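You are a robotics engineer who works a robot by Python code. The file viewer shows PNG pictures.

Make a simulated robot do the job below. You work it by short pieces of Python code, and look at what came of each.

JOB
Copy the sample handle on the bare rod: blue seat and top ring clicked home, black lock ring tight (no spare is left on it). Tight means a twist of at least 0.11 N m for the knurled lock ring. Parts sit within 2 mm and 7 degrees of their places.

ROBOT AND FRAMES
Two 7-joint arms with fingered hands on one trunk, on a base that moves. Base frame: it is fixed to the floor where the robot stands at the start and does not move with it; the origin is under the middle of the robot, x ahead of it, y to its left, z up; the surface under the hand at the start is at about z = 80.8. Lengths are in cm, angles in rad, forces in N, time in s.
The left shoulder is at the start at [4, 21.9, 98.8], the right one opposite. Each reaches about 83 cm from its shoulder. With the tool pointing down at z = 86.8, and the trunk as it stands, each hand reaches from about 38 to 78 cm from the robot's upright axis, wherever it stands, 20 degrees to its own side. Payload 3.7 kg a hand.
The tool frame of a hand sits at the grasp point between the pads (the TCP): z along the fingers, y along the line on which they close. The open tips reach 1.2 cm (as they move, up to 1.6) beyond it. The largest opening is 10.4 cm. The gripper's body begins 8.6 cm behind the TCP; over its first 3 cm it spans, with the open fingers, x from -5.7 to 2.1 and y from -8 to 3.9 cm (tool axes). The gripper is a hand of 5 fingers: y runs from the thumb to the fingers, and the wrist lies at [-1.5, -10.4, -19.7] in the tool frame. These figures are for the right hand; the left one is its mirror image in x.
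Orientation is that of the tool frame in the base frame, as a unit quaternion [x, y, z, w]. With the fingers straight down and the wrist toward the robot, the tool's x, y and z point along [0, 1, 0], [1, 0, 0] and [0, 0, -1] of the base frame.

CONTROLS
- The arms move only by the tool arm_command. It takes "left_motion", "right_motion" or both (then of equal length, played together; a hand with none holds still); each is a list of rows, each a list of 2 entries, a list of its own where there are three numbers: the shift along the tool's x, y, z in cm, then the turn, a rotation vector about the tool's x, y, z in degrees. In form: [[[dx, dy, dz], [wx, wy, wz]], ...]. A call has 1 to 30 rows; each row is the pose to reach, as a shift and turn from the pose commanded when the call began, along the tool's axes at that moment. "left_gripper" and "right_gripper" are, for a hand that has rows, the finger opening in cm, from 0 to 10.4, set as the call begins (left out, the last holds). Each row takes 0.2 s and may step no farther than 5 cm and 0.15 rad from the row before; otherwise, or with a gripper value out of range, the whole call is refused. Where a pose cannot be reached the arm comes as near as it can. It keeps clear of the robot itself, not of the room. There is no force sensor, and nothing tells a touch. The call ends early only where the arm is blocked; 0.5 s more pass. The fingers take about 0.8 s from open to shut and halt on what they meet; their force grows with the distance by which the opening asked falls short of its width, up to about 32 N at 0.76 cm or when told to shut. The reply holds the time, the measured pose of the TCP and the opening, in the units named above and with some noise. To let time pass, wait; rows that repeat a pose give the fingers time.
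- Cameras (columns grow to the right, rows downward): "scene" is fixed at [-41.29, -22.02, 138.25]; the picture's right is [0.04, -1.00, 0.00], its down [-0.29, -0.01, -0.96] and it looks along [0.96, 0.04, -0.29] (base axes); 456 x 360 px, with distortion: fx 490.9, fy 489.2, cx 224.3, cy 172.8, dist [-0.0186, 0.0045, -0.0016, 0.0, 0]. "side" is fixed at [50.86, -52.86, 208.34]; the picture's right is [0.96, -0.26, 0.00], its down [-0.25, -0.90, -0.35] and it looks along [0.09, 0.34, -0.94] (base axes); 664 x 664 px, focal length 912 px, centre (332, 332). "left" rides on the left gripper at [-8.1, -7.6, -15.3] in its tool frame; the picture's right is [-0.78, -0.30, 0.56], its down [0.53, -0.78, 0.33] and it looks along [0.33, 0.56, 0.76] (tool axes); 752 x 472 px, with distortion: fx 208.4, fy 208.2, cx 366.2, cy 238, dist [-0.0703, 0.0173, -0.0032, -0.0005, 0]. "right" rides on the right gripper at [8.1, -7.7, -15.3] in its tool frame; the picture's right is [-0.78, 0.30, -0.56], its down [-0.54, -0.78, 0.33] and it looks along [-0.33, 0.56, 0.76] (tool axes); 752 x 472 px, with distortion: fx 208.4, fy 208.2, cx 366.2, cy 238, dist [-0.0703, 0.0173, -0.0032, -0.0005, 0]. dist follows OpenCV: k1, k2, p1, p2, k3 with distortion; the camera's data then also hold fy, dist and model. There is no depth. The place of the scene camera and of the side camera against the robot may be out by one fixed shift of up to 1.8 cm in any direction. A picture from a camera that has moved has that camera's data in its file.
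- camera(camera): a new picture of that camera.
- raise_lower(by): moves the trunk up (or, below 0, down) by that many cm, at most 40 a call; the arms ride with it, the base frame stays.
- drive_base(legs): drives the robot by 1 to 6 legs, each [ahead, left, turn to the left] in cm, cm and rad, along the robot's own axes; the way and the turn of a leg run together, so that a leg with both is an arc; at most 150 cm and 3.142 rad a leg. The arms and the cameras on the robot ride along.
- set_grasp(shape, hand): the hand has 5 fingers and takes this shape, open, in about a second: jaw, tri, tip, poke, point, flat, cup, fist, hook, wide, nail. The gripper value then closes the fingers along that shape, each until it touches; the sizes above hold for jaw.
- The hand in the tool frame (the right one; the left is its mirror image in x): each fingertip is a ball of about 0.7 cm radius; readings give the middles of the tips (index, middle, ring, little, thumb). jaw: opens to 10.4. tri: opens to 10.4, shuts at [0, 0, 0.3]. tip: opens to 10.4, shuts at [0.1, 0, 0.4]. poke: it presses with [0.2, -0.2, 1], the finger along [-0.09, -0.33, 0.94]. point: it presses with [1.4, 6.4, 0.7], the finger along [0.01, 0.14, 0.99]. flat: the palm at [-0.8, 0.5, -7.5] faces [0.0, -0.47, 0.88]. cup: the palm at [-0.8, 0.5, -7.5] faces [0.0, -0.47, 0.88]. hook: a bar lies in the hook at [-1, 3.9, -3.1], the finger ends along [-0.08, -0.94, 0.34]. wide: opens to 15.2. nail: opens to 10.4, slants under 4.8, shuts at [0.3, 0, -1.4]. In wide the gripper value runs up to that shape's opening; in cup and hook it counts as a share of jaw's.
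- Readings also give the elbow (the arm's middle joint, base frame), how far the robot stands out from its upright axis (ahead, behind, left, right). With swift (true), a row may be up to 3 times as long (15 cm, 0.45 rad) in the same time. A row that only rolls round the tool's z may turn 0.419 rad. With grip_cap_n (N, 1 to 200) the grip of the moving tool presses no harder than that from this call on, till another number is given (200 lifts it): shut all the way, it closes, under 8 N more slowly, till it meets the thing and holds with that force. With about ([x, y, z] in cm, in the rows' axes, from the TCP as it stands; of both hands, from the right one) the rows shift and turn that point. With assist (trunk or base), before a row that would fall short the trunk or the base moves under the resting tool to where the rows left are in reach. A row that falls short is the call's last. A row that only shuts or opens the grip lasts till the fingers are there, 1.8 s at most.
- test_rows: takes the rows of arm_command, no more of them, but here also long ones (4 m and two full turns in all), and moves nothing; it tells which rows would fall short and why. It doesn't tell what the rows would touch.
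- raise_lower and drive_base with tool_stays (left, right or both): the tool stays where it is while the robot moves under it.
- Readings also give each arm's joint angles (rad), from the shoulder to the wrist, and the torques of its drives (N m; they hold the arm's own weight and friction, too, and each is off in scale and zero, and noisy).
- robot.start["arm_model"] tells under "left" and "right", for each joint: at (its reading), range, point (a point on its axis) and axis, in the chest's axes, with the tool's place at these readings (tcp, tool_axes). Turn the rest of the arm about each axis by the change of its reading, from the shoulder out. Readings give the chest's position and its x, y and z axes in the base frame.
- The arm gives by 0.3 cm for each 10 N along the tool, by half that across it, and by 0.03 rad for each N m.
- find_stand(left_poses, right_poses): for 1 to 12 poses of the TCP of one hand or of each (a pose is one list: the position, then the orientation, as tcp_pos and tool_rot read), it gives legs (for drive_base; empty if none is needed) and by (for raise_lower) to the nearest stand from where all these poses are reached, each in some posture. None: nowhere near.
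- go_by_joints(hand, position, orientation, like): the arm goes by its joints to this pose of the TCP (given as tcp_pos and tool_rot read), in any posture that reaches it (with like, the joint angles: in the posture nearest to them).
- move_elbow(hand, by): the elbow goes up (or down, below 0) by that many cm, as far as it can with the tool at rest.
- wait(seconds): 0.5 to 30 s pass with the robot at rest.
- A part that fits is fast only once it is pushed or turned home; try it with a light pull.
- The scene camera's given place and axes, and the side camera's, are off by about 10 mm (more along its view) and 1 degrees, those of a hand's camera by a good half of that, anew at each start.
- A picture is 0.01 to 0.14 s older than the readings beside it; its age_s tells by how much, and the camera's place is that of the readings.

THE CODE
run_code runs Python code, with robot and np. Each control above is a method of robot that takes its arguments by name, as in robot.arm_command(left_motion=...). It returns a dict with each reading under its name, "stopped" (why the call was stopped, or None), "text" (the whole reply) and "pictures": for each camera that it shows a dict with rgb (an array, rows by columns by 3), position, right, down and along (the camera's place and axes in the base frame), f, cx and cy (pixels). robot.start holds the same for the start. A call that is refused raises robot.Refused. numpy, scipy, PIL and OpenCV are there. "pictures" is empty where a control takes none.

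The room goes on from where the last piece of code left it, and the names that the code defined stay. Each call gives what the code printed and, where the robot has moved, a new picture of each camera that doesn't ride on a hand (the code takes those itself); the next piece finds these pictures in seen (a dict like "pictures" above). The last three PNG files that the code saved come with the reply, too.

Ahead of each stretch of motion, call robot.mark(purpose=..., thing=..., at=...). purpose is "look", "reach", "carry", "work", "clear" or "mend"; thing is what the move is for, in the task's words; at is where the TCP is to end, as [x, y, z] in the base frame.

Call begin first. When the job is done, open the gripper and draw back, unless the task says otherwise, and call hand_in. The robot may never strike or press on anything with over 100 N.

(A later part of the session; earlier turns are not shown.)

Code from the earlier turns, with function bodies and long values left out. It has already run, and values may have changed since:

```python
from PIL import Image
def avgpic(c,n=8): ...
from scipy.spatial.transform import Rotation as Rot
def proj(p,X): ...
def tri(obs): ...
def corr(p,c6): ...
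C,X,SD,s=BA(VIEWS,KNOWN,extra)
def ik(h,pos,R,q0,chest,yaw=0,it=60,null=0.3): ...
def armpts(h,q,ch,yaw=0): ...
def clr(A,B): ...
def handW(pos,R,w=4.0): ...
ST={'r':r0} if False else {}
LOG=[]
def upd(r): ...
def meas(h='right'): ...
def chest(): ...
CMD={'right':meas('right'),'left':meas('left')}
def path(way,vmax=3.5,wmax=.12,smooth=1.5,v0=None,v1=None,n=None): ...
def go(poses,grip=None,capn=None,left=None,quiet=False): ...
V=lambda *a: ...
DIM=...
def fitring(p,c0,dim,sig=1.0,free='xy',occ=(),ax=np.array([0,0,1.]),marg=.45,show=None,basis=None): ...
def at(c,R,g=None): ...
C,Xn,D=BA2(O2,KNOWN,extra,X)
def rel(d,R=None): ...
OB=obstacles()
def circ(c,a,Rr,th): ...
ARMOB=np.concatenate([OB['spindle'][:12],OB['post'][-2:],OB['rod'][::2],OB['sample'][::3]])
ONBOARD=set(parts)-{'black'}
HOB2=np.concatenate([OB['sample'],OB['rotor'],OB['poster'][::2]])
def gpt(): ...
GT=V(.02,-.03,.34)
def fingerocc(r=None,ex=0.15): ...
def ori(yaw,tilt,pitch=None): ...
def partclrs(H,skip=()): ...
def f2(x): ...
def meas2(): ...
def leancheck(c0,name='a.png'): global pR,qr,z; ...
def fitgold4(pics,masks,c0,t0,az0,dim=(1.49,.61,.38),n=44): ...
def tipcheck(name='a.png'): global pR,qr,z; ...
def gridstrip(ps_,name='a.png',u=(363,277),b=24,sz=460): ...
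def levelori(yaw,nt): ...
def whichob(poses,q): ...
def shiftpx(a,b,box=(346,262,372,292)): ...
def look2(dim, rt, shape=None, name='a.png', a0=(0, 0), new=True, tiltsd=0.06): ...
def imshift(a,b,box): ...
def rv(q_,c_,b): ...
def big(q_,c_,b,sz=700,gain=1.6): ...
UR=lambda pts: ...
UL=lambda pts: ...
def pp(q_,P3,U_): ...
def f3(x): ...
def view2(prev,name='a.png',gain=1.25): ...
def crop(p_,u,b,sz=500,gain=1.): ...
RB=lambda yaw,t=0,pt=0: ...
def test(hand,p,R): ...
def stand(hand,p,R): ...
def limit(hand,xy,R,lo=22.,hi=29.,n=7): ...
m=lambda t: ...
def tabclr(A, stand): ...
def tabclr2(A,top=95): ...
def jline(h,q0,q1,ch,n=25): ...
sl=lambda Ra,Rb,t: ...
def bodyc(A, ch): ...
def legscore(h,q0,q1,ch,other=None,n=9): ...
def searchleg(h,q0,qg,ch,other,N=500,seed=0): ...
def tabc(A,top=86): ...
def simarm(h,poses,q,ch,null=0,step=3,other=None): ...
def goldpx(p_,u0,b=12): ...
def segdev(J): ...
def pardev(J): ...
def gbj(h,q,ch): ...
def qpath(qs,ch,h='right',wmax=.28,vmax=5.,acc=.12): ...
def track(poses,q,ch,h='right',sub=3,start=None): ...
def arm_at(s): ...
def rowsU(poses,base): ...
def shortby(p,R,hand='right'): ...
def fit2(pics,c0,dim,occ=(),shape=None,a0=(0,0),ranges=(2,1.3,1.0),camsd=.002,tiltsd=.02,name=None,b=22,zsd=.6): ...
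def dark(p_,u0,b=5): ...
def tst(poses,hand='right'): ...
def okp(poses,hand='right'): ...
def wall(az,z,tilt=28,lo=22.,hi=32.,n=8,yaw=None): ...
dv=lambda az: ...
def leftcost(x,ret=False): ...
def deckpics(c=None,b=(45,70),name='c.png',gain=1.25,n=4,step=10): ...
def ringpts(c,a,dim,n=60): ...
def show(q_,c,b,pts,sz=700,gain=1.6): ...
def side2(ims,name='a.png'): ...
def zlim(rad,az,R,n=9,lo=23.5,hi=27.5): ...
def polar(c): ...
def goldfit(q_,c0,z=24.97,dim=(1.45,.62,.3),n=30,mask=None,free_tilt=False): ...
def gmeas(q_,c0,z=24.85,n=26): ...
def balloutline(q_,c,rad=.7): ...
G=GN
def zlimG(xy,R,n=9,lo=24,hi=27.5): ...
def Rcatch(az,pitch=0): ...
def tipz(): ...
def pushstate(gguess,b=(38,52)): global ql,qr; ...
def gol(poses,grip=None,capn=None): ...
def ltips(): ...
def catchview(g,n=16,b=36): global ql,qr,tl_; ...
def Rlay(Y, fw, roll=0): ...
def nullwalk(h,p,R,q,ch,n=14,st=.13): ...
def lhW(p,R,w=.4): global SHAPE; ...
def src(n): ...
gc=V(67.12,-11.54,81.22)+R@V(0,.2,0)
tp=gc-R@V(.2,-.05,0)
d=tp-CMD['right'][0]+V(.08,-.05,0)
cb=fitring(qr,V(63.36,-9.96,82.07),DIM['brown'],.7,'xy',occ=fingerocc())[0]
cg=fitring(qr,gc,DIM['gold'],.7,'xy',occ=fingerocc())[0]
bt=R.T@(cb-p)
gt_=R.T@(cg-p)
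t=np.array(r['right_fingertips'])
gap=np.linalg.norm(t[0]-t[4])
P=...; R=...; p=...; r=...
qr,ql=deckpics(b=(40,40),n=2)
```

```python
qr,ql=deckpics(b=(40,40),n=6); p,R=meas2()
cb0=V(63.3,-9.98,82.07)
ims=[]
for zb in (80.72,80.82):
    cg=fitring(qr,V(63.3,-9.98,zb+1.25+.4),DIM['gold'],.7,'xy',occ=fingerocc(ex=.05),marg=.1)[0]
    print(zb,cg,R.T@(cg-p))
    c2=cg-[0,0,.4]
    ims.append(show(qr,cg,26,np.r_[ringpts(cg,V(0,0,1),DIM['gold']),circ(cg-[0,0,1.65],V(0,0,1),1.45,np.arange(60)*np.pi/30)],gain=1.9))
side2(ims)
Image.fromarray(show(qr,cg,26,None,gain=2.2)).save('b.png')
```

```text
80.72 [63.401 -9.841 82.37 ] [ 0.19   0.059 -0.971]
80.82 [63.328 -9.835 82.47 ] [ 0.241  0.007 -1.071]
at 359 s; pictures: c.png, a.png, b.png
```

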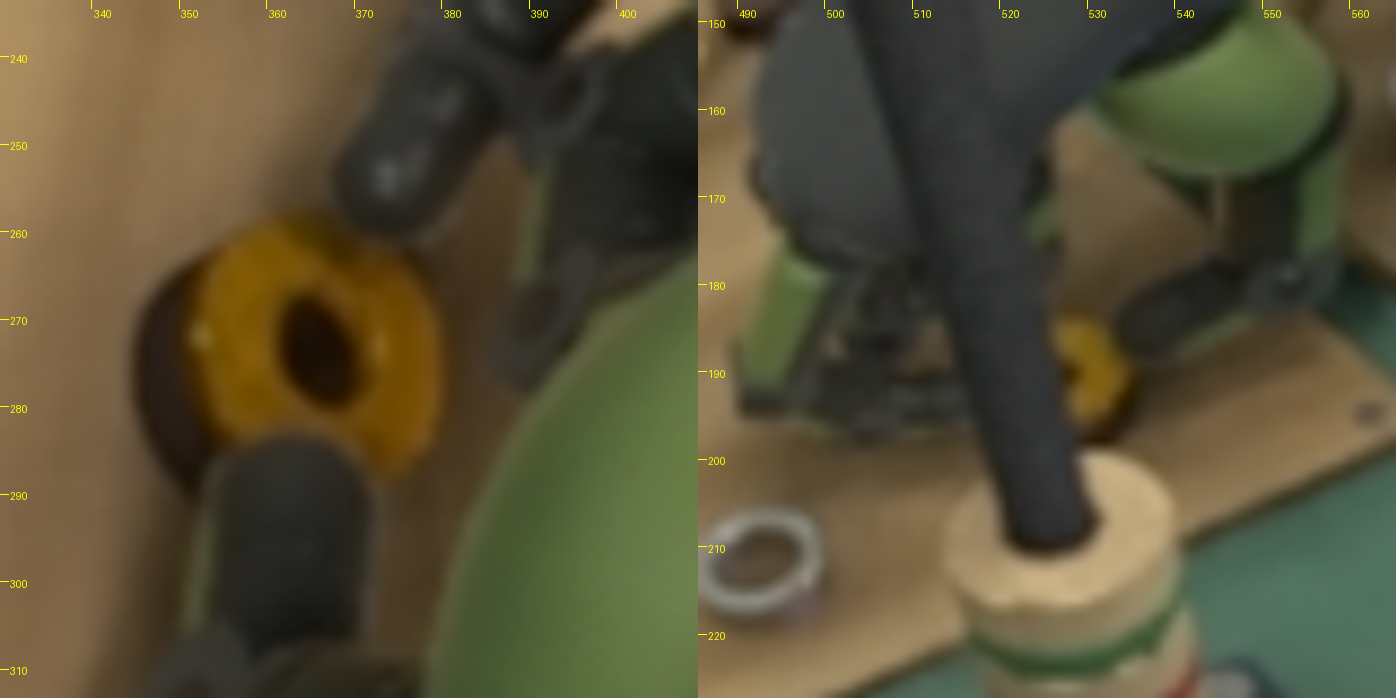

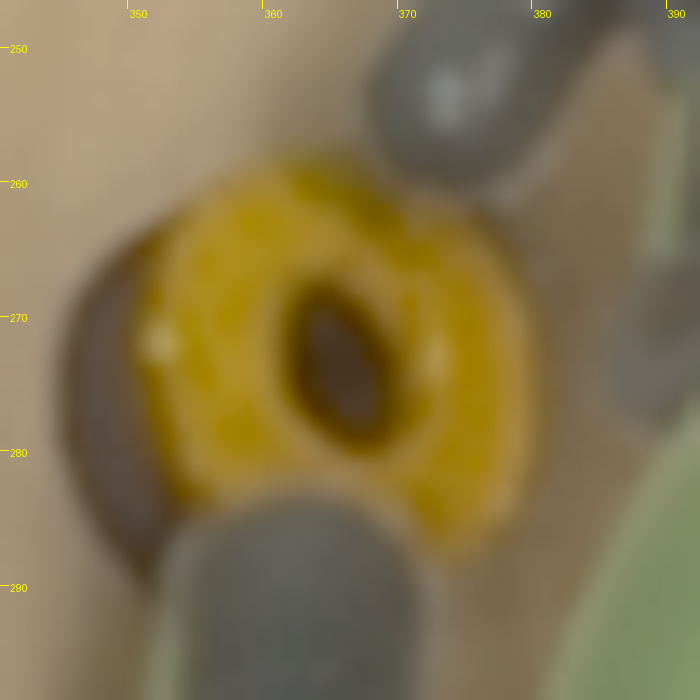

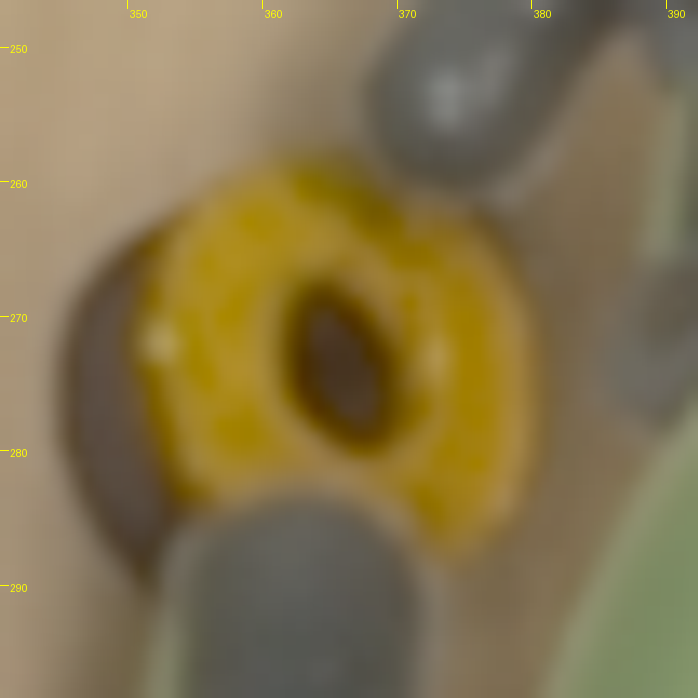

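```python
Zv=V(0,0,1); th=np.arange(60)*np.pi/30
ims=[]
for cg in (V(63.36,-9.84,82.42),):
    for cb in (cg*[1,1,0]+[0,0,80.77],V(63.35,-9.98,80.77)):
        ims.append(show(qr,cg,26,np.r_[circ(cg,Zv,1.44,th),circ(cg,Zv,.62,th[::2]),circ(cg-[0,0,.4],Zv,.62,th[::2]),circ(cg-[0,0,.4],Zv,1.44,th[::2]),circ(cb,Zv,1.42,th)],gain=1.9))
side2(ims,'d.png')
```

```text
at 359 s; pictures: a.png, d.png
```

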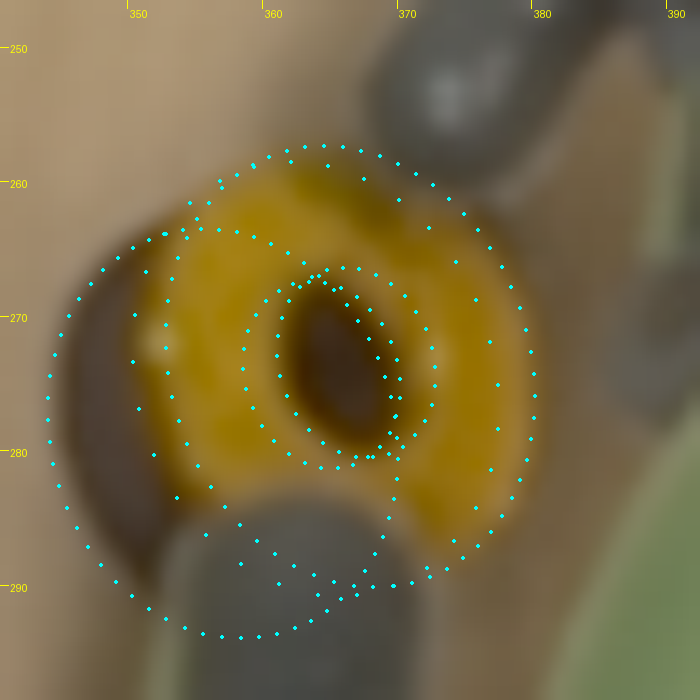

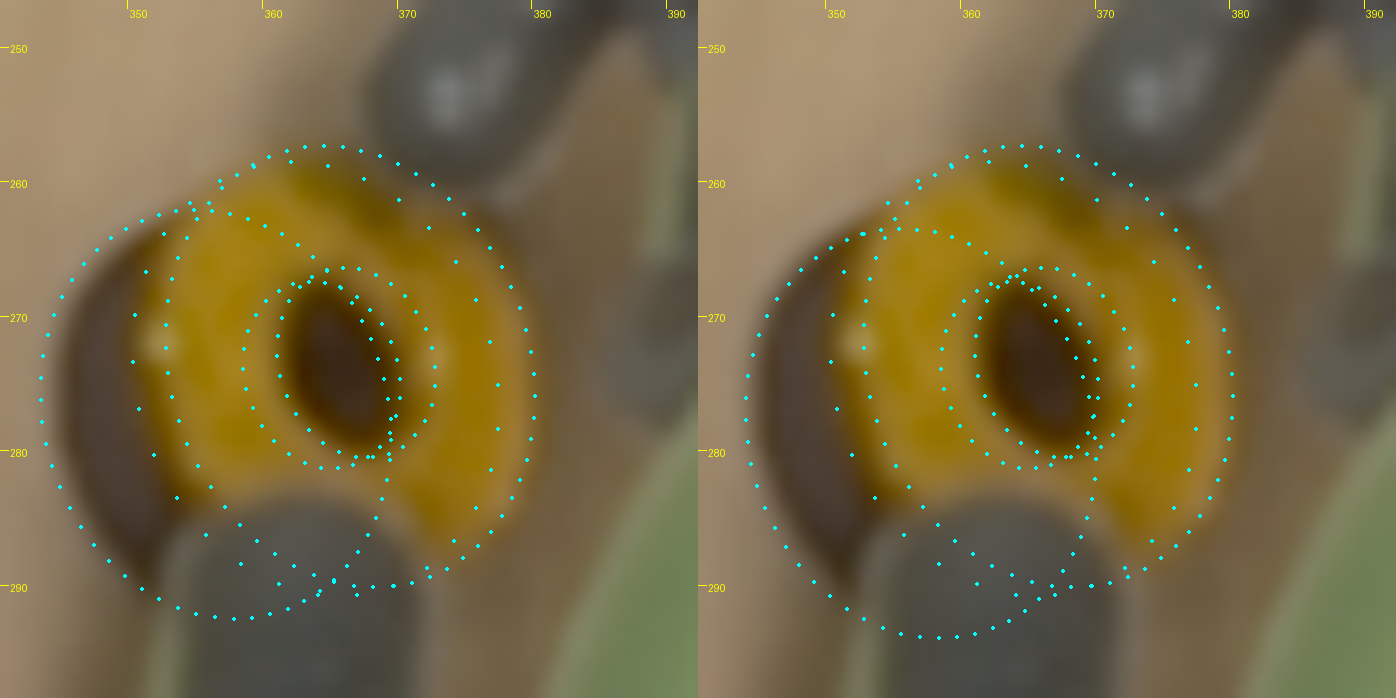

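```python
q0=np.array(ST['r']['right_joint angles']); ch=chest()
for yaw in (40,25,10,-5):
    for tl in (22,25):
        R1=ori(yaw,tl); g=at(V(63.35,-9.95,81.65),R1)
        P=path([CMD['right'],g],vmax=1.0)
        q=q0.copy(); qs=[]
        for pp_,RR_ in P: q,e,mg,el=ik('right',pp_,RR_,q,ch,it=6,null=0); qs.append(q)
        H=handW(*g,2.3)
        print(yaw,tl,np.round(q,2),'min|q6| %.2f'%min(abs(a[5]) for a in qs),'low',np.round(np.sort(H[:,2]-H[:,3])[:1],2),np.round((H[:,2]-H[:,3])[H[:,3]==.85].min(),2),partclrs(H,skip=('brown2','gold2')),'arm %.1f'%clr(armpts('right',q,ch),ARMOB),'hand %.1f'%clr(H,HOB2),'rod %.1f'%clr(H,OB['rod']))
print(ONBOARD); print(np.array(ST['r']['right_fingertips']))
```

```text
40 22 [ 1.58  0.72 -2.07  1.73  1.74 -0.37  0.27] min|q6| 0.37 low [80.76] 80.76 {} arm 7.1 hand 5.5 rod 10.4
40 25 [ 1.53  0.73 -2.01  1.7   1.87 -0.39  0.14] min|q6| 0.36 low [80.75] 80.75 {} arm 6.7 hand 5.0 rod 10.4
25 22 [ 1.48  0.77 -1.95  1.87  1.01 -0.48  1.1 ] min|q6| 0.48 low [80.76] 80.76 {} arm 5.0 hand 6.1 rod 8.7
25 25 [ 1.49  0.78 -1.96  1.85  1.09 -0.42  1.05] min|q6| 0.42 low [80.75] 80.75 {} arm 4.8 hand 5.7 rod 9.5
10 22 [ 1.36  0.79 -1.81  1.97  0.66 -0.74  1.55] min|q6| 0.68 low [80.76] 80.76 {} arm 3.3 hand 6.9 rod 6.7
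10 25 [ 1.34  0.81 -1.79  1.96  0.67 -0.68  1.54] min|q6| 0.67 low [80.75] 80.75 {} arm 2.8 hand 6.6 rod 7.5
-5 22 [ 1.29  0.74 -1.75  2.04  0.5  -1.01  1.86] min|q6| 0.71 low [80.76] 80.76 {} arm 2.7 hand 7.2 rod 4.6
-5 25 [ 1.26  0.77 -1.72  2.04  0.47 -0.96  1.88] min|q6| 0.70 low [80.75] 80.75 {} arm 2.0 hand 7.1 rod 5.5
{'cone', 'lock', 'silver', 'corkA', 'brown3', 'corkF', 'gold1', 'green2', 'brown4', 'bear1', 'seat', 'red1', 'bear2'}
[[ 0.28  1.78 -1.41]
 [-0.88 -0.21 -5.59]
 [-2.45 -0.5  -6.34]
 [-3.64 -0.56 -6.92]
 [ 0.23 -1.86 -1.51]]
at 359 s; pictures: none, as the robot has not moved
```

```python
X['brown2']=V(63.37,-9.92,82.05)
R1=ori(25,24); g=at(V(63.37+.1,-9.92-.05,82.15),R1)
robot.mark(purpose='reach',thing='brown ring',at=np.round(at(V(63.37,-9.92,81.65),R1)[0],1).tolist())
p0,R0=CMD['right']; g0=p0+R0@G; g1=g[0]+R1@G
P=[rel([0,0,.2]),rel([0,0,.35])]
for s_,zz in zip((.12,.33,.57,.8,.95,1),(.4,.3,0,-.3,-.5,g1[2]-g0[2])):
    c=g0+(g1-g0)*s_; c[2]=g0[2]+zz; P.append(at(c,sl(R0,R1,s_)))
print([round((a+b@G)[2],2) for a,b in P])
r=go(P,grip=3.9)
qr,ql=deckpics(b=(40,30),n=6); p,R=meas2(); print(tipz())
cg=fitring(qr,V(63.37,-9.9,82.45),DIM['gold'],.7,'xy',occ=fingerocc(ex=.05),marg=.1)[0]; print(cg,gpt())
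side2([show(qr,cg,26,np.r_[circ(cg,Zv,1.44,th),circ(cg,Zv,.62,th[::2]),circ(cg-[0,0,1.65],Zv,.62,th[::2]),circ(cg-[0,0,1.65],Zv,1.42,th)],gain=1.9),show(qr,cg,26,None,gain=2.2)],'d.png')
```

```text
[np.float64(82.93), np.float64(83.08), np.float64(83.13), np.float64(83.03), np.float64(82.73), np.float64(82.43), np.float64(82.23), np.float64(82.15)]
t 361.2 stop None tcp [63.2  -9.67 80.74] err [-0.144 -0.04   0.016] rot [-0.31 -0.15  0.12] w 3.99 elbow [44.76, -46.19, 110.07] chest z 112.18
   q [1.503, 0.787, -1.957, 1.876, 1.049, -0.454, 1.084] tq [13.3, 0.04, 5.94, 1.76, -0.26, 0.48, -0.01] tips [0.19, 2.65, -1.32] [0.01, -2.7, -1.51]
82.07618026261838
[63.436 -9.892 82.45 ] [ 63.323 -10.002  82.168]
at 361 s; pictures: scene, side, c.png, a.png, d.png
```

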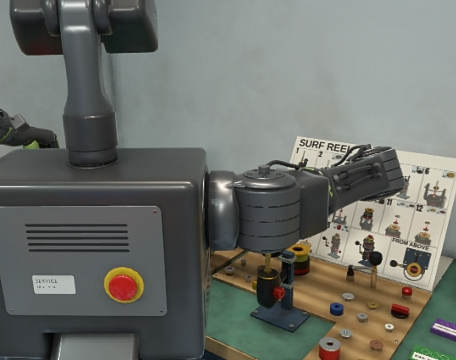

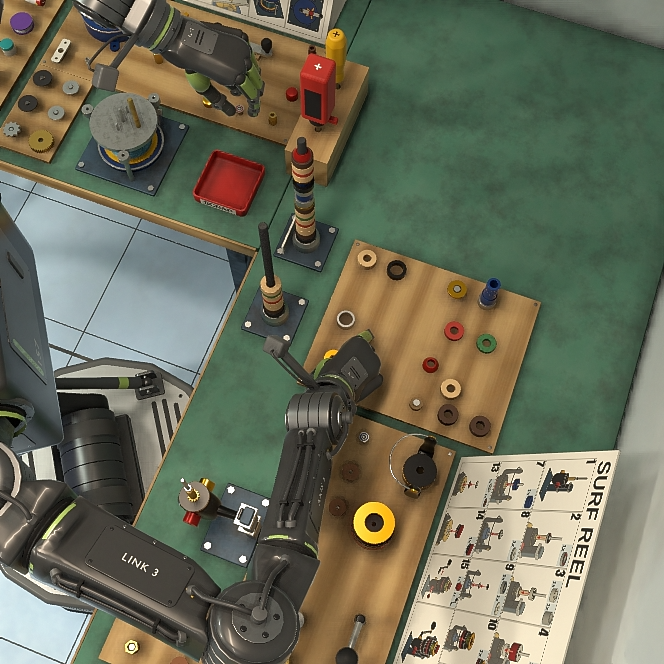

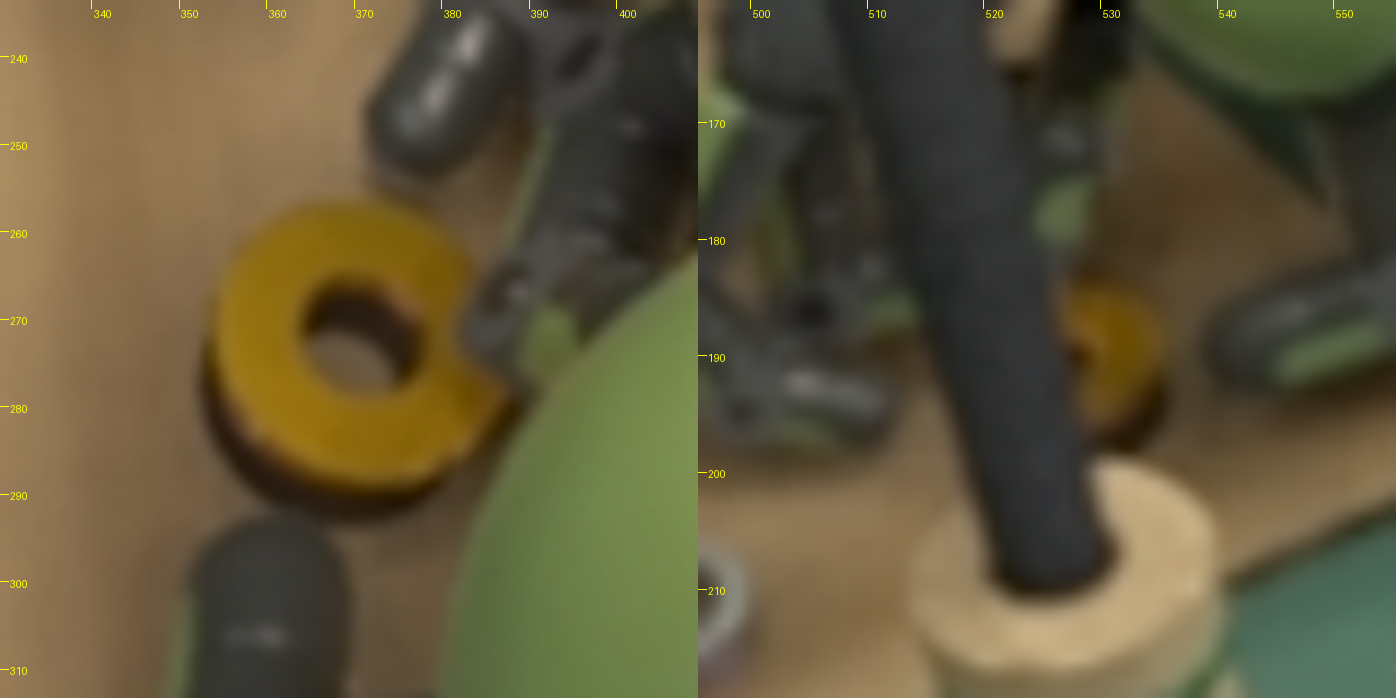

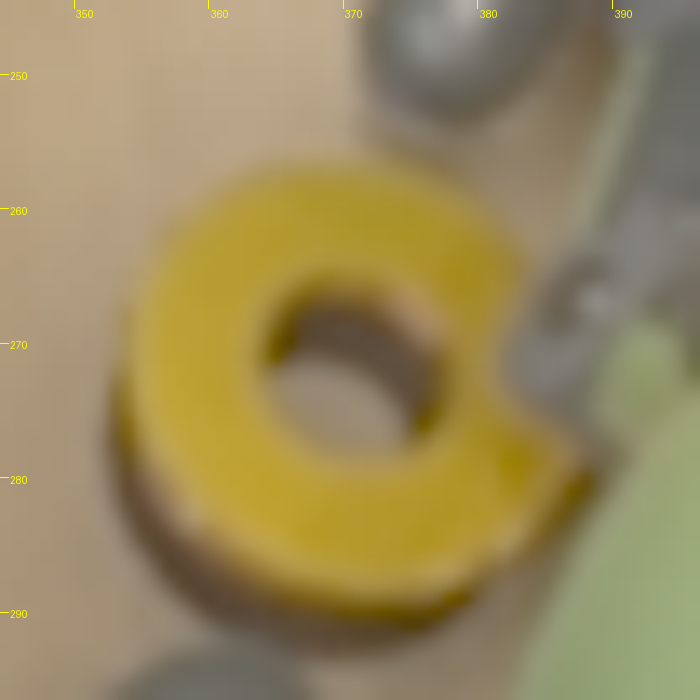

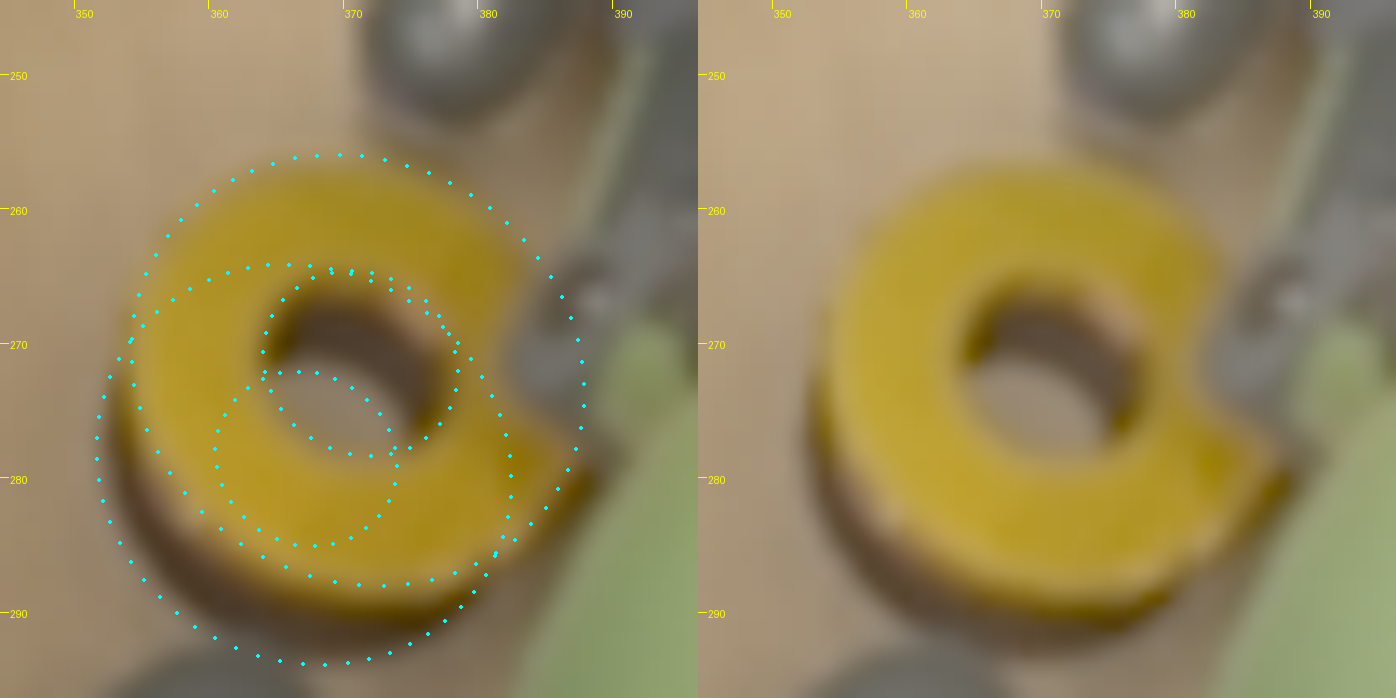

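```python
p,R=meas2(); W_=lambda v:p+R@np.array(v,float)
pts=np.array([W_(v) for v in ([-.9,.3,-3],[-.9,2.7,-3],[-.88,-.21,-5.59],[.19,2.65,-1.32],[.01,-2.7,-1.51])])
print(proj(qr,pts),proj(ql,pts))
side2([show(qr,W_([-.9,.3,-3]),45,pts,gain=2),show(ql,W_([-.9,.3,-3]),30,pts,gain=2.2)],'d.png')
ps=corr(avgpic('side',4),C['side'])
Image.fromarray(show(ps,W_([-.9,.3,-3]),40,pts)).save('a.png')
```

```text
[[392.129 272.891]
 [398.492 249.516]
 [413.878 271.327]
 [377.661 249.109]
 [362.187 304.023]] [[523.65  181.914]
 [509.272 184.336]
 [525.072 168.344]
 [510.003 194.446]
 [543.718 188.305]]
at 361 s; pictures: d.png, a.png
```

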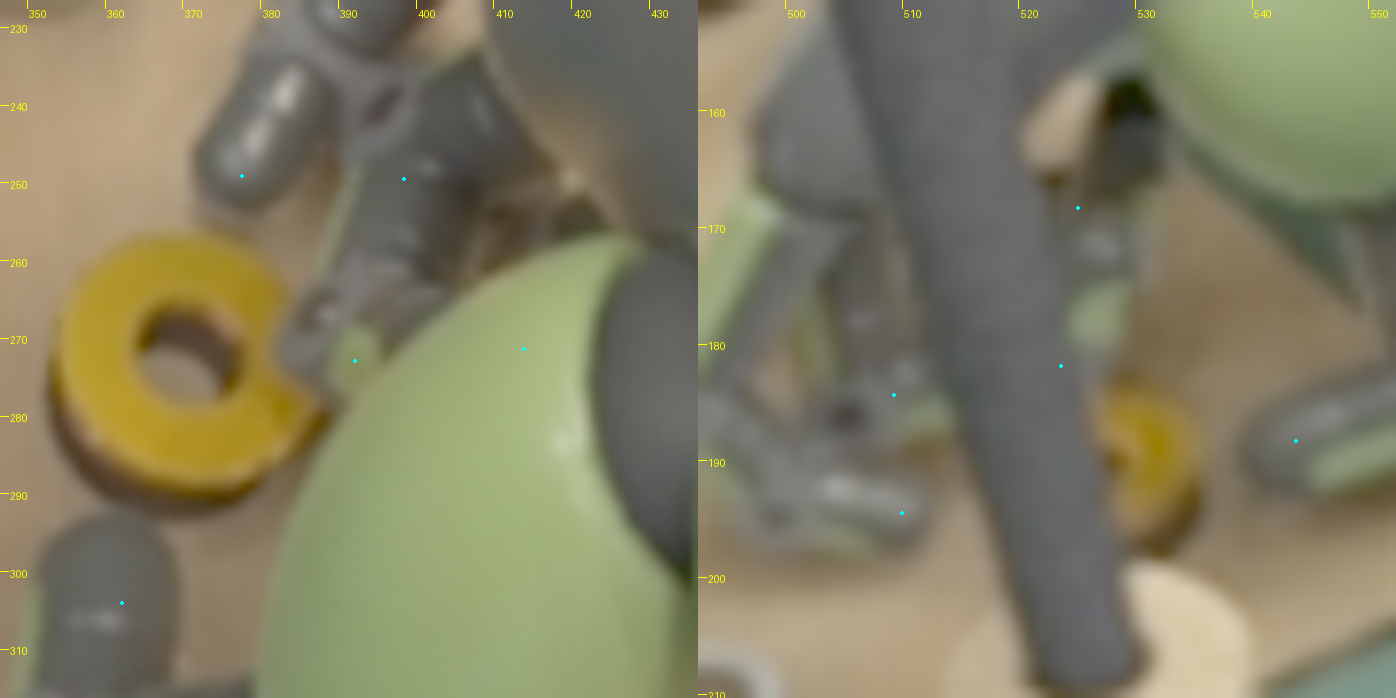

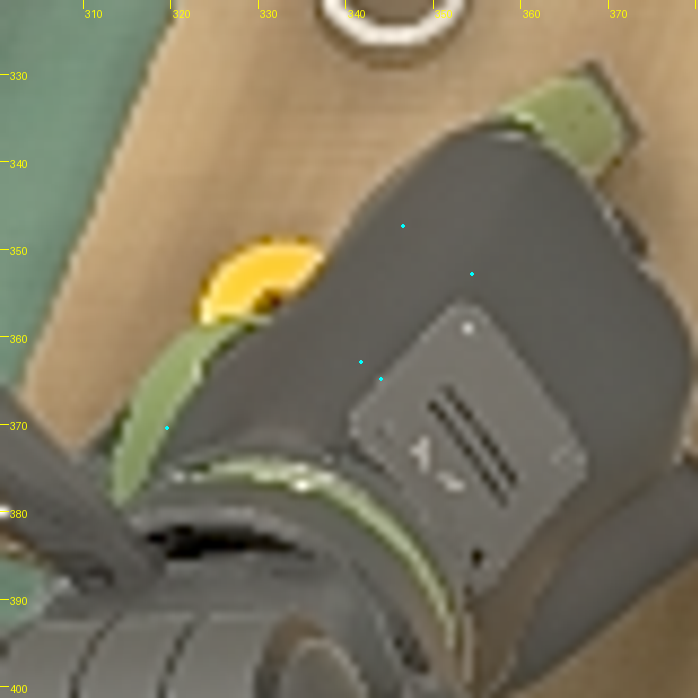

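```python
for ur,ul in (((388,271.5),(525.5,178.5)),((392,272),(526.5,178)),((386.5,273),(525,180.5))):
    Xp,e=tri([(qr,np.array(ur)),(ql,np.array(ul))]); print(Xp,R.T@(Xp-p),e,'horiz from ring',np.linalg.norm(Xp[:2]-cg[:2]).round(2))
Xp,e=tri([(qr,np.array([378,248.])),(ql,np.array([509,193.7]))]); print('index tip',Xp,R.T@(Xp-p),e)
Xp,e=tri([(qr,np.array([361,301.])),(ql,np.array([542.5,189]))]); print('thumb tip',Xp,R.T@(Xp-p),e)
```

```text
[ 63.62  -11.     84.292] [ 0.098 -0.277 -3.949] [array([ 0.9, -1. ]), array([0.6, 0.2])] horiz from ring 1.12
[ 63.71  -11.243  84.224] [-0.166 -0.298 -3.99 ] [array([-0.3,  0.3]), array([-0.2, -0.1])] horiz from ring 1.38
[ 63.745 -10.961  83.766] [-0.13  -0.146 -3.474] [array([ 1. , -1.2]), array([0.7, 0.3])] horiz from ring 1.11
index tip [65.867 -8.699 82.104] [ 0.254  2.735 -1.492] [array([ 0.5, -0.5]), array([0.3, 0.2])]
thumb tip [ 61.128 -10.988  82.076] [ 0.187 -2.528 -1.491] [array([-0.,  0.]), array([-0., -0.])]
at 361 s; pictures: none, as the robot has not moved
```

```python
p,R=meas2(); a=p+R@V(.21,-.08,-1.43); cbx=cg[:2]+V(.04,-.02)
d=np.r_[cbx-a[:2],81.63-tipz()]; print(d)
go([rel(d*[1,1,.5]),rel(d)],quiet=True); print('tip z',tipz())
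r=go([CMD['right']]*3,grip=2.2,capn=5,quiet=True); t=np.array(r['right_fingertips']); print(r['clock'],r['right_gripper_width'],'gap',np.linalg.norm(t[0]-t[4]),t[0],t[4],tipz())
qr,ql=deckpics(b=(40,30),n=6); p,R=meas2()
cg=fitring(qr,V(63.37,-9.9,82.45),DIM['gold'],.7,'xy',occ=fingerocc(ex=.05),marg=.1)[0]; print(cg,gpt(),R.T@(cg-p))
side2([show(qr,cg,26,np.r_[circ(cg,Zv,1.44,th),circ(cg,Zv,.62,th[::2]),circ(cg-[0,0,1.45],Zv,.62,th[::2]),circ(cg-[0,0,1.65],Zv,1.42,th)],gain=1.9),show(qr,cg,26,None,gain=2.2)],'d.png')
```

```text
[ 0.151 -0.004 -0.446]
tip z 81.67693828438803
362.9 2.55 gap 4.020559662534557 [ 0.2   1.94 -1.43] [ 0.17 -2.08 -1.49] 81.74211858921453
[63.405 -9.619 82.45 ] [63.56  -9.931 81.759] [ 0.913 -0.007 -2.028]
at 363 s; pictures: scene, side, c.png, a.png, d.png
```

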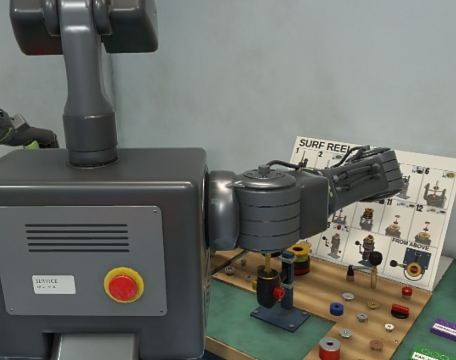

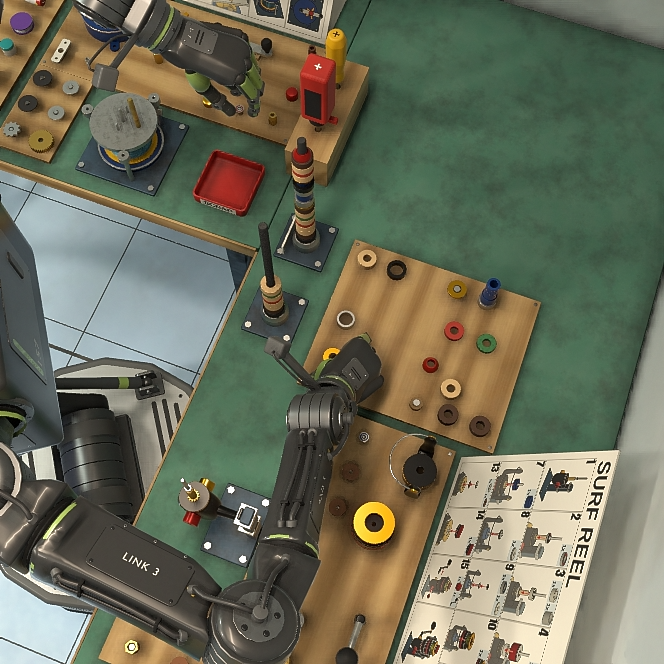

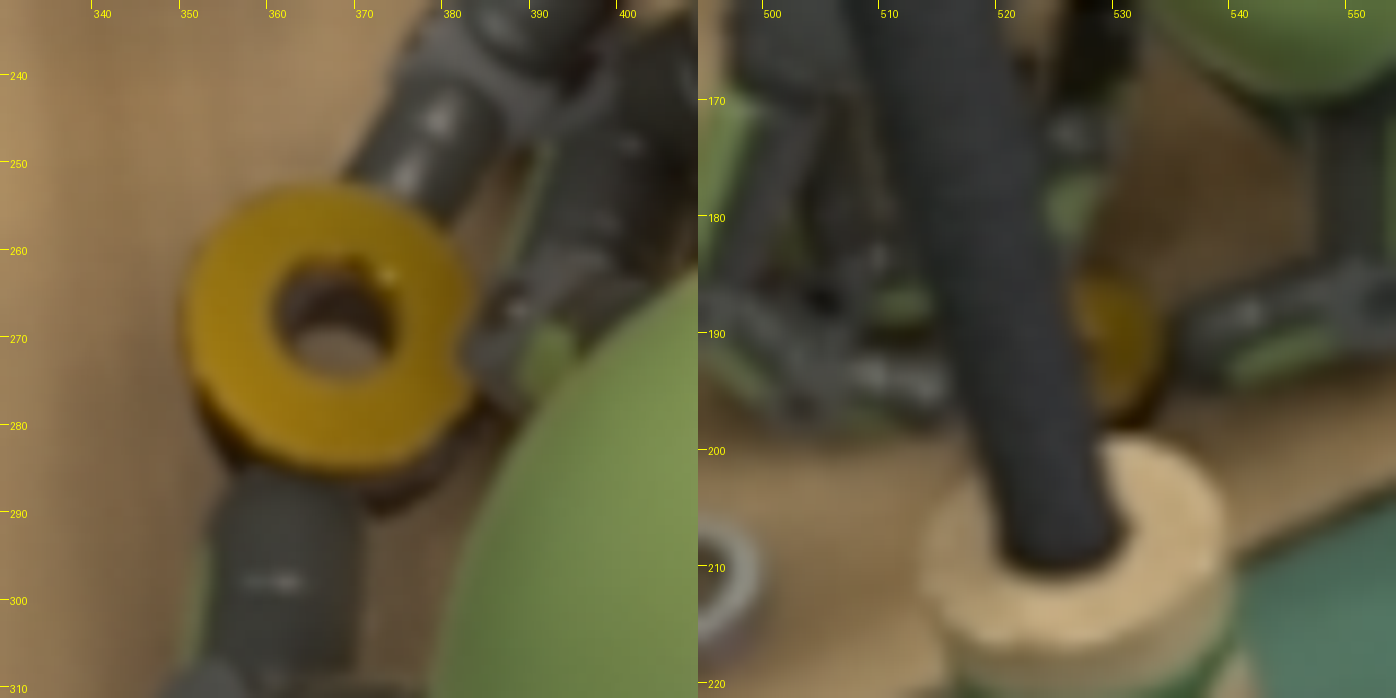

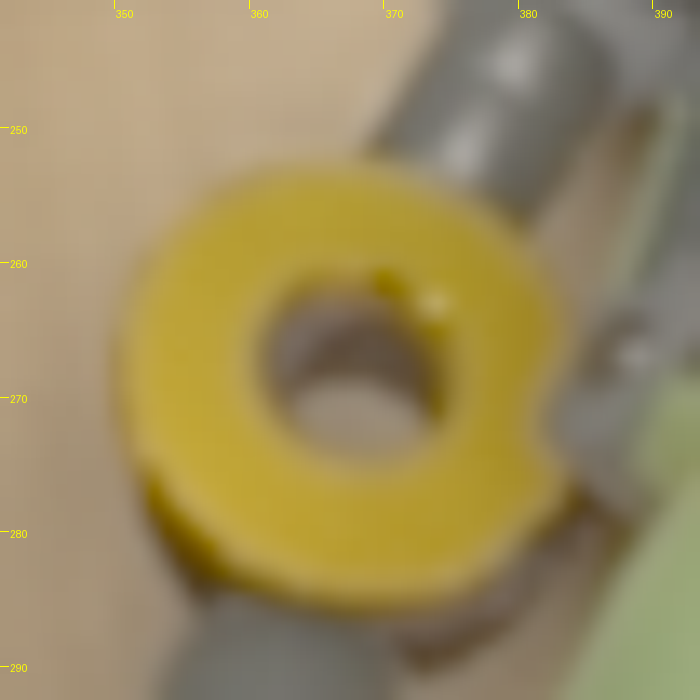

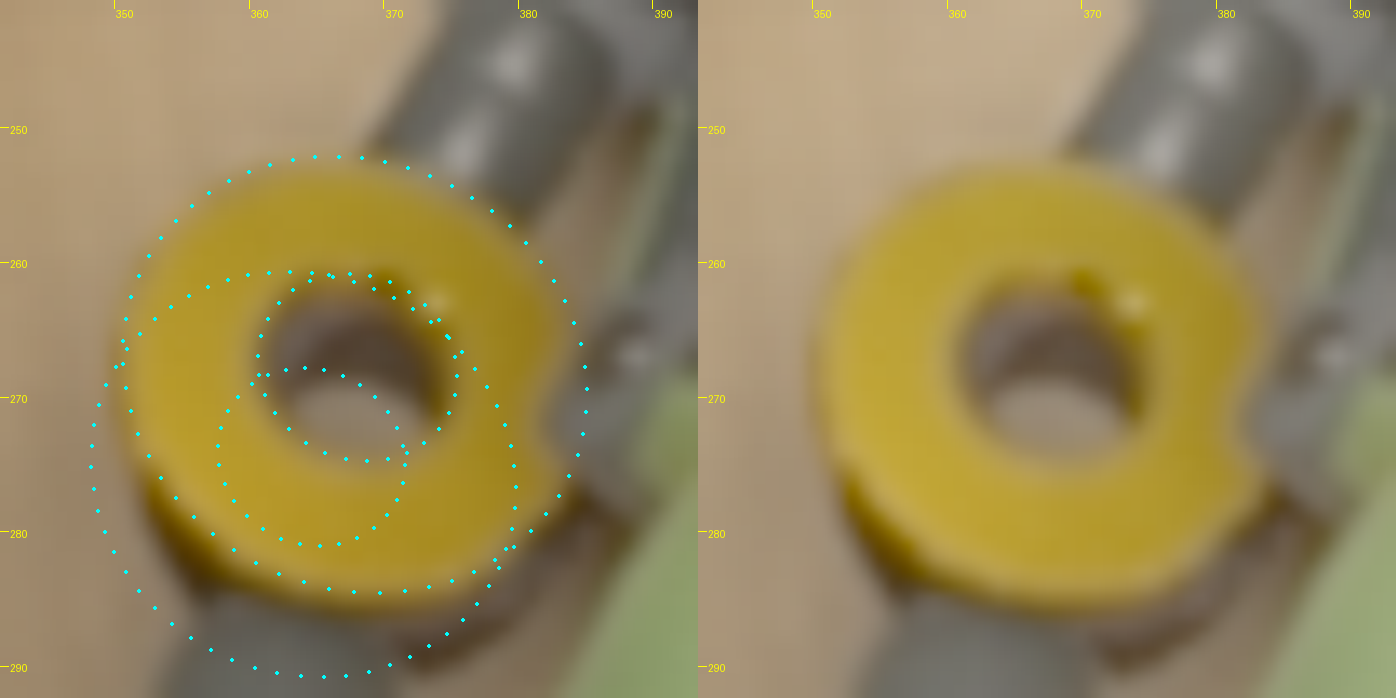

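```python
robot.mark(purpose='mend',thing='gold ring',at=np.round(CMD['right'][0]+[0,0,2.6],1).tolist())
print([l['right_joint torques'][:2] for l in LOG[-3:]])
r=go([rel([0,0,0]),rel([0,0,0]),rel([0,0,.15]),rel([0,0,.9]),rel([0,0,2.0]),rel([0,0,2.6])],grip=3.9,capn=30)
qr,ql=deckpics(c=V(63.4,-9.9,82),b=(40,30),n=6); p,R=meas2()
cg=fitring(qr,V(63.4,-9.65,82.45),DIM['gold'],.7,'xy',occ=fingerocc(ex=.05),marg=.1)[0]; print(cg)
side2([show(qr,cg,22,np.r_[circ(cg,Zv,1.44,th),circ(cg,Zv,.62,th[::2]),circ(cg-[0,0,1.45],Zv,.62,th[::2]),circ(cg-[0,0,1.65],Zv,1.42,th)],gain=1.7),show(qr,cg,22,None,gain=2.)],'d.png')
```

```text
[[13.3, 0.04], [12.54, -0.37], [12.64, -0.03]]
t 365.1 stop None tcp [63.32 -9.61 82.84] err [-0.176  0.024 -0.037] rot [-0.37 -0.24  0.11] w 3.99 elbow [44.06, -46.42, 111.02] chest z 112.18
   q [1.553, 0.799, -1.948, 1.904, 1.117, -0.485, 1.052] tq [12.81, -0.05, 6.26, 1.51, -0.17, 0.55, -0.01] tips [0.14, 2.72, -1.34] [0.08, -2.72, -1.44]
[63.242 -9.632 82.45 ]
at 365 s; pictures: scene, side, c.png, a.png, d.png
```

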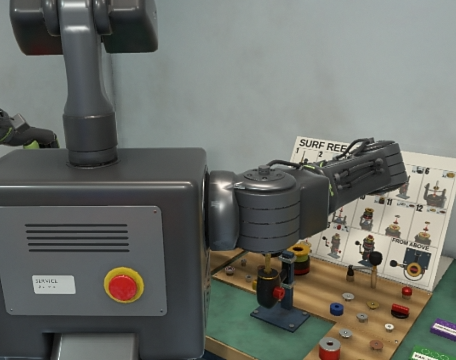

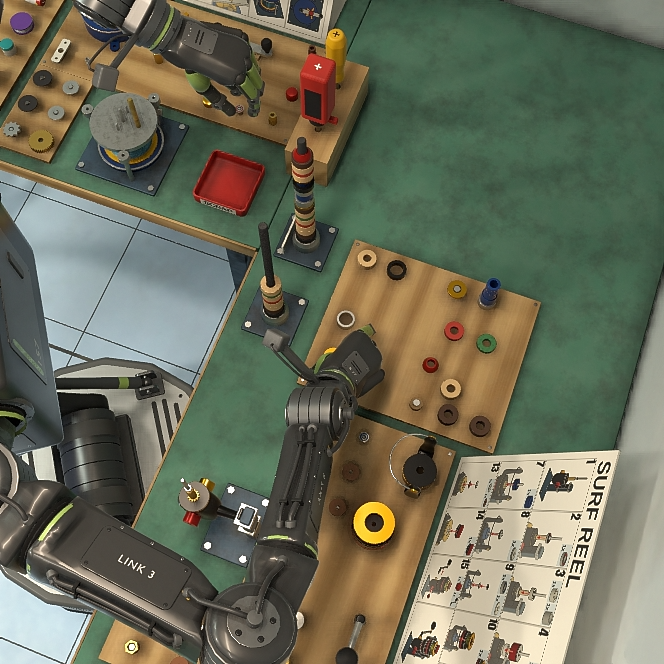

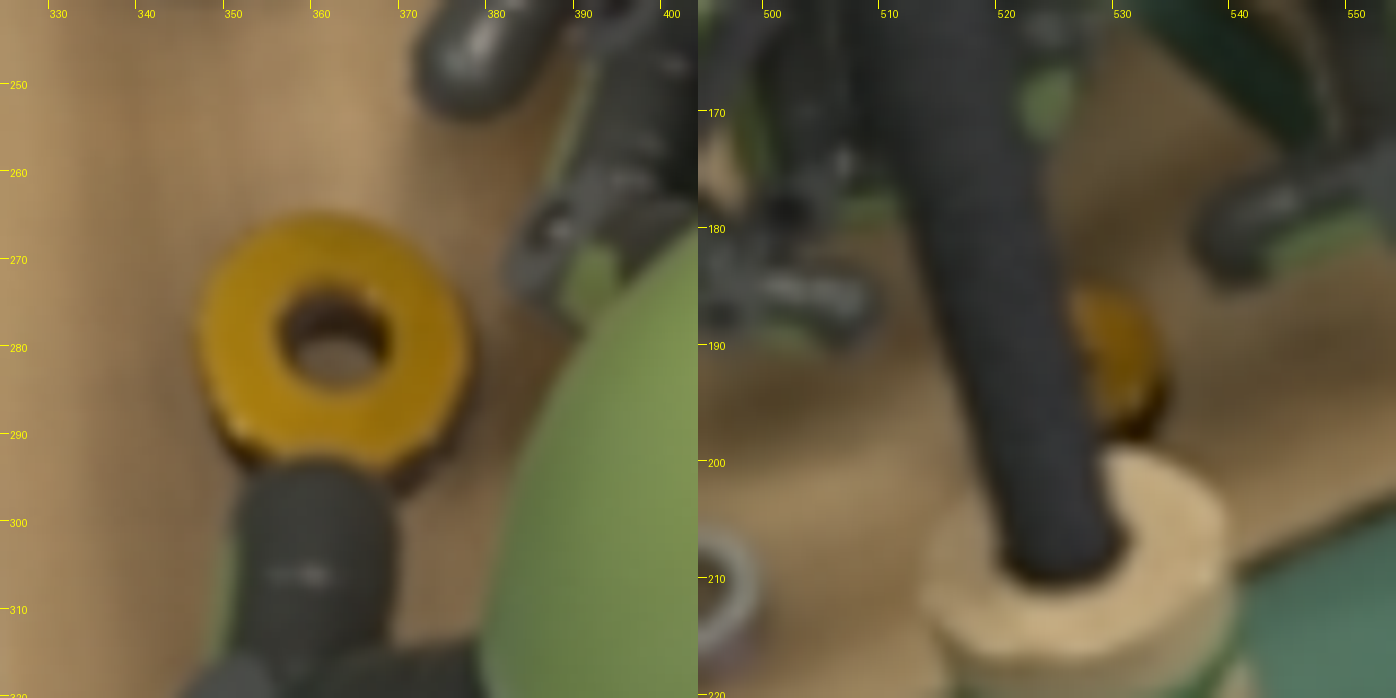

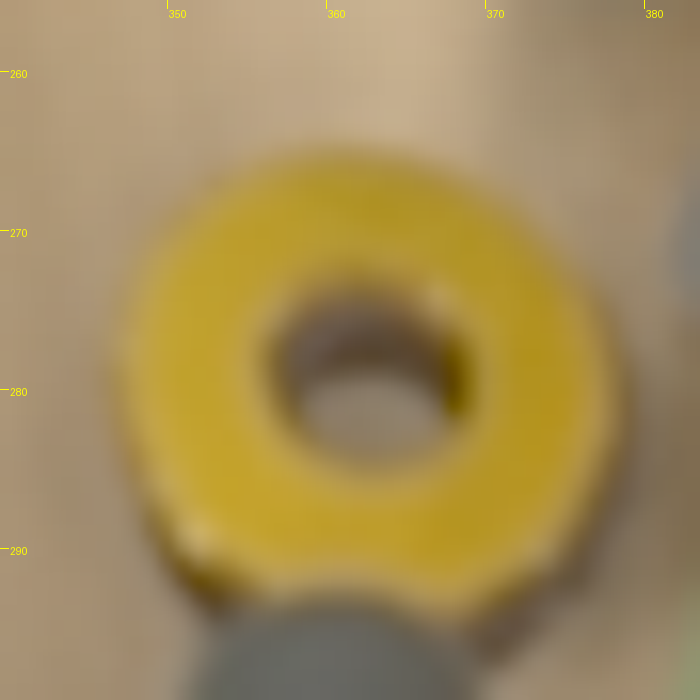

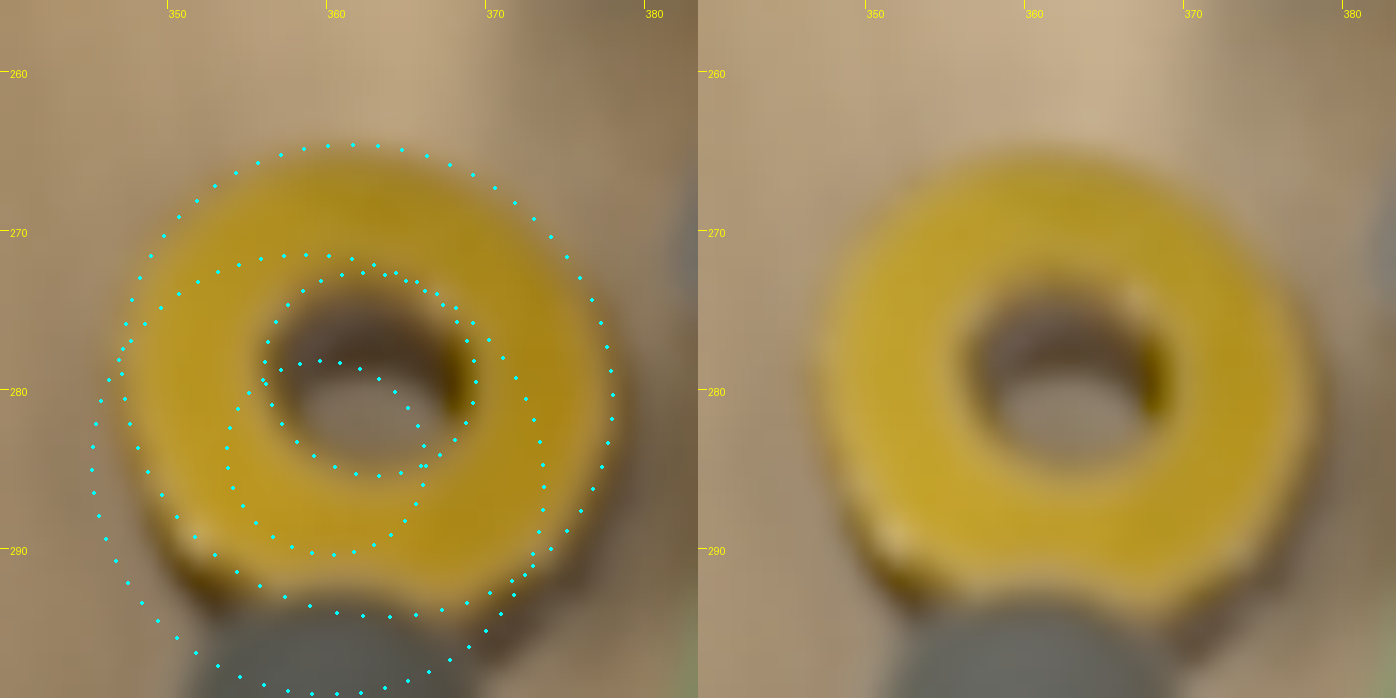

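```python
r=upd(robot.set_grasp(shape='tip',hand='right')); SHAPE='tip'; G=GT
print(r['clock'],r['stopped'],r['right_gripper_width'],r['right_fingertips'],r['right_tcp_pos'],CMD['right'][0])
qr,ql=deckpics(c=V(63.4,-9.9,82),b=(50,30),n=8); p,R=meas2()
cg=fitring(qr,V(63.3,-9.65,82.45),DIM['gold'],.7,'xy',occ=fingerocc(ex=.05),marg=.1)[0]; print(cg)
cb=cg+V(.13,-.32,-.4)
side2([show(qr,cg,22,np.r_[circ(cg,Zv,1.44,th),circ(cg,Zv,.62,th[::2]),circ(cb-[0,0,1.05],Zv,.62,th[::2]),circ(cb-[0,0,1.2],Zv,1.42,th),circ(cb,Zv,1.42,th)],gain=1.7),show(qr,cg,22,None,gain=2.)],'d.png')
```

```text
366.0 None 9.66 [[0.02, 5.73, 0.34], [-0.75, -0.38, -4.64], [-2.52, -0.76, -5.49], [-3.63, -0.82, -6.21], [0.11, -5.82, 0.17]] [63.34, -9.63, 82.83] [63.496 -9.634 82.877]
[63.254 -9.612 82.45 ]
at 366 s; pictures: scene, side, c.png, a.png, d.png
```

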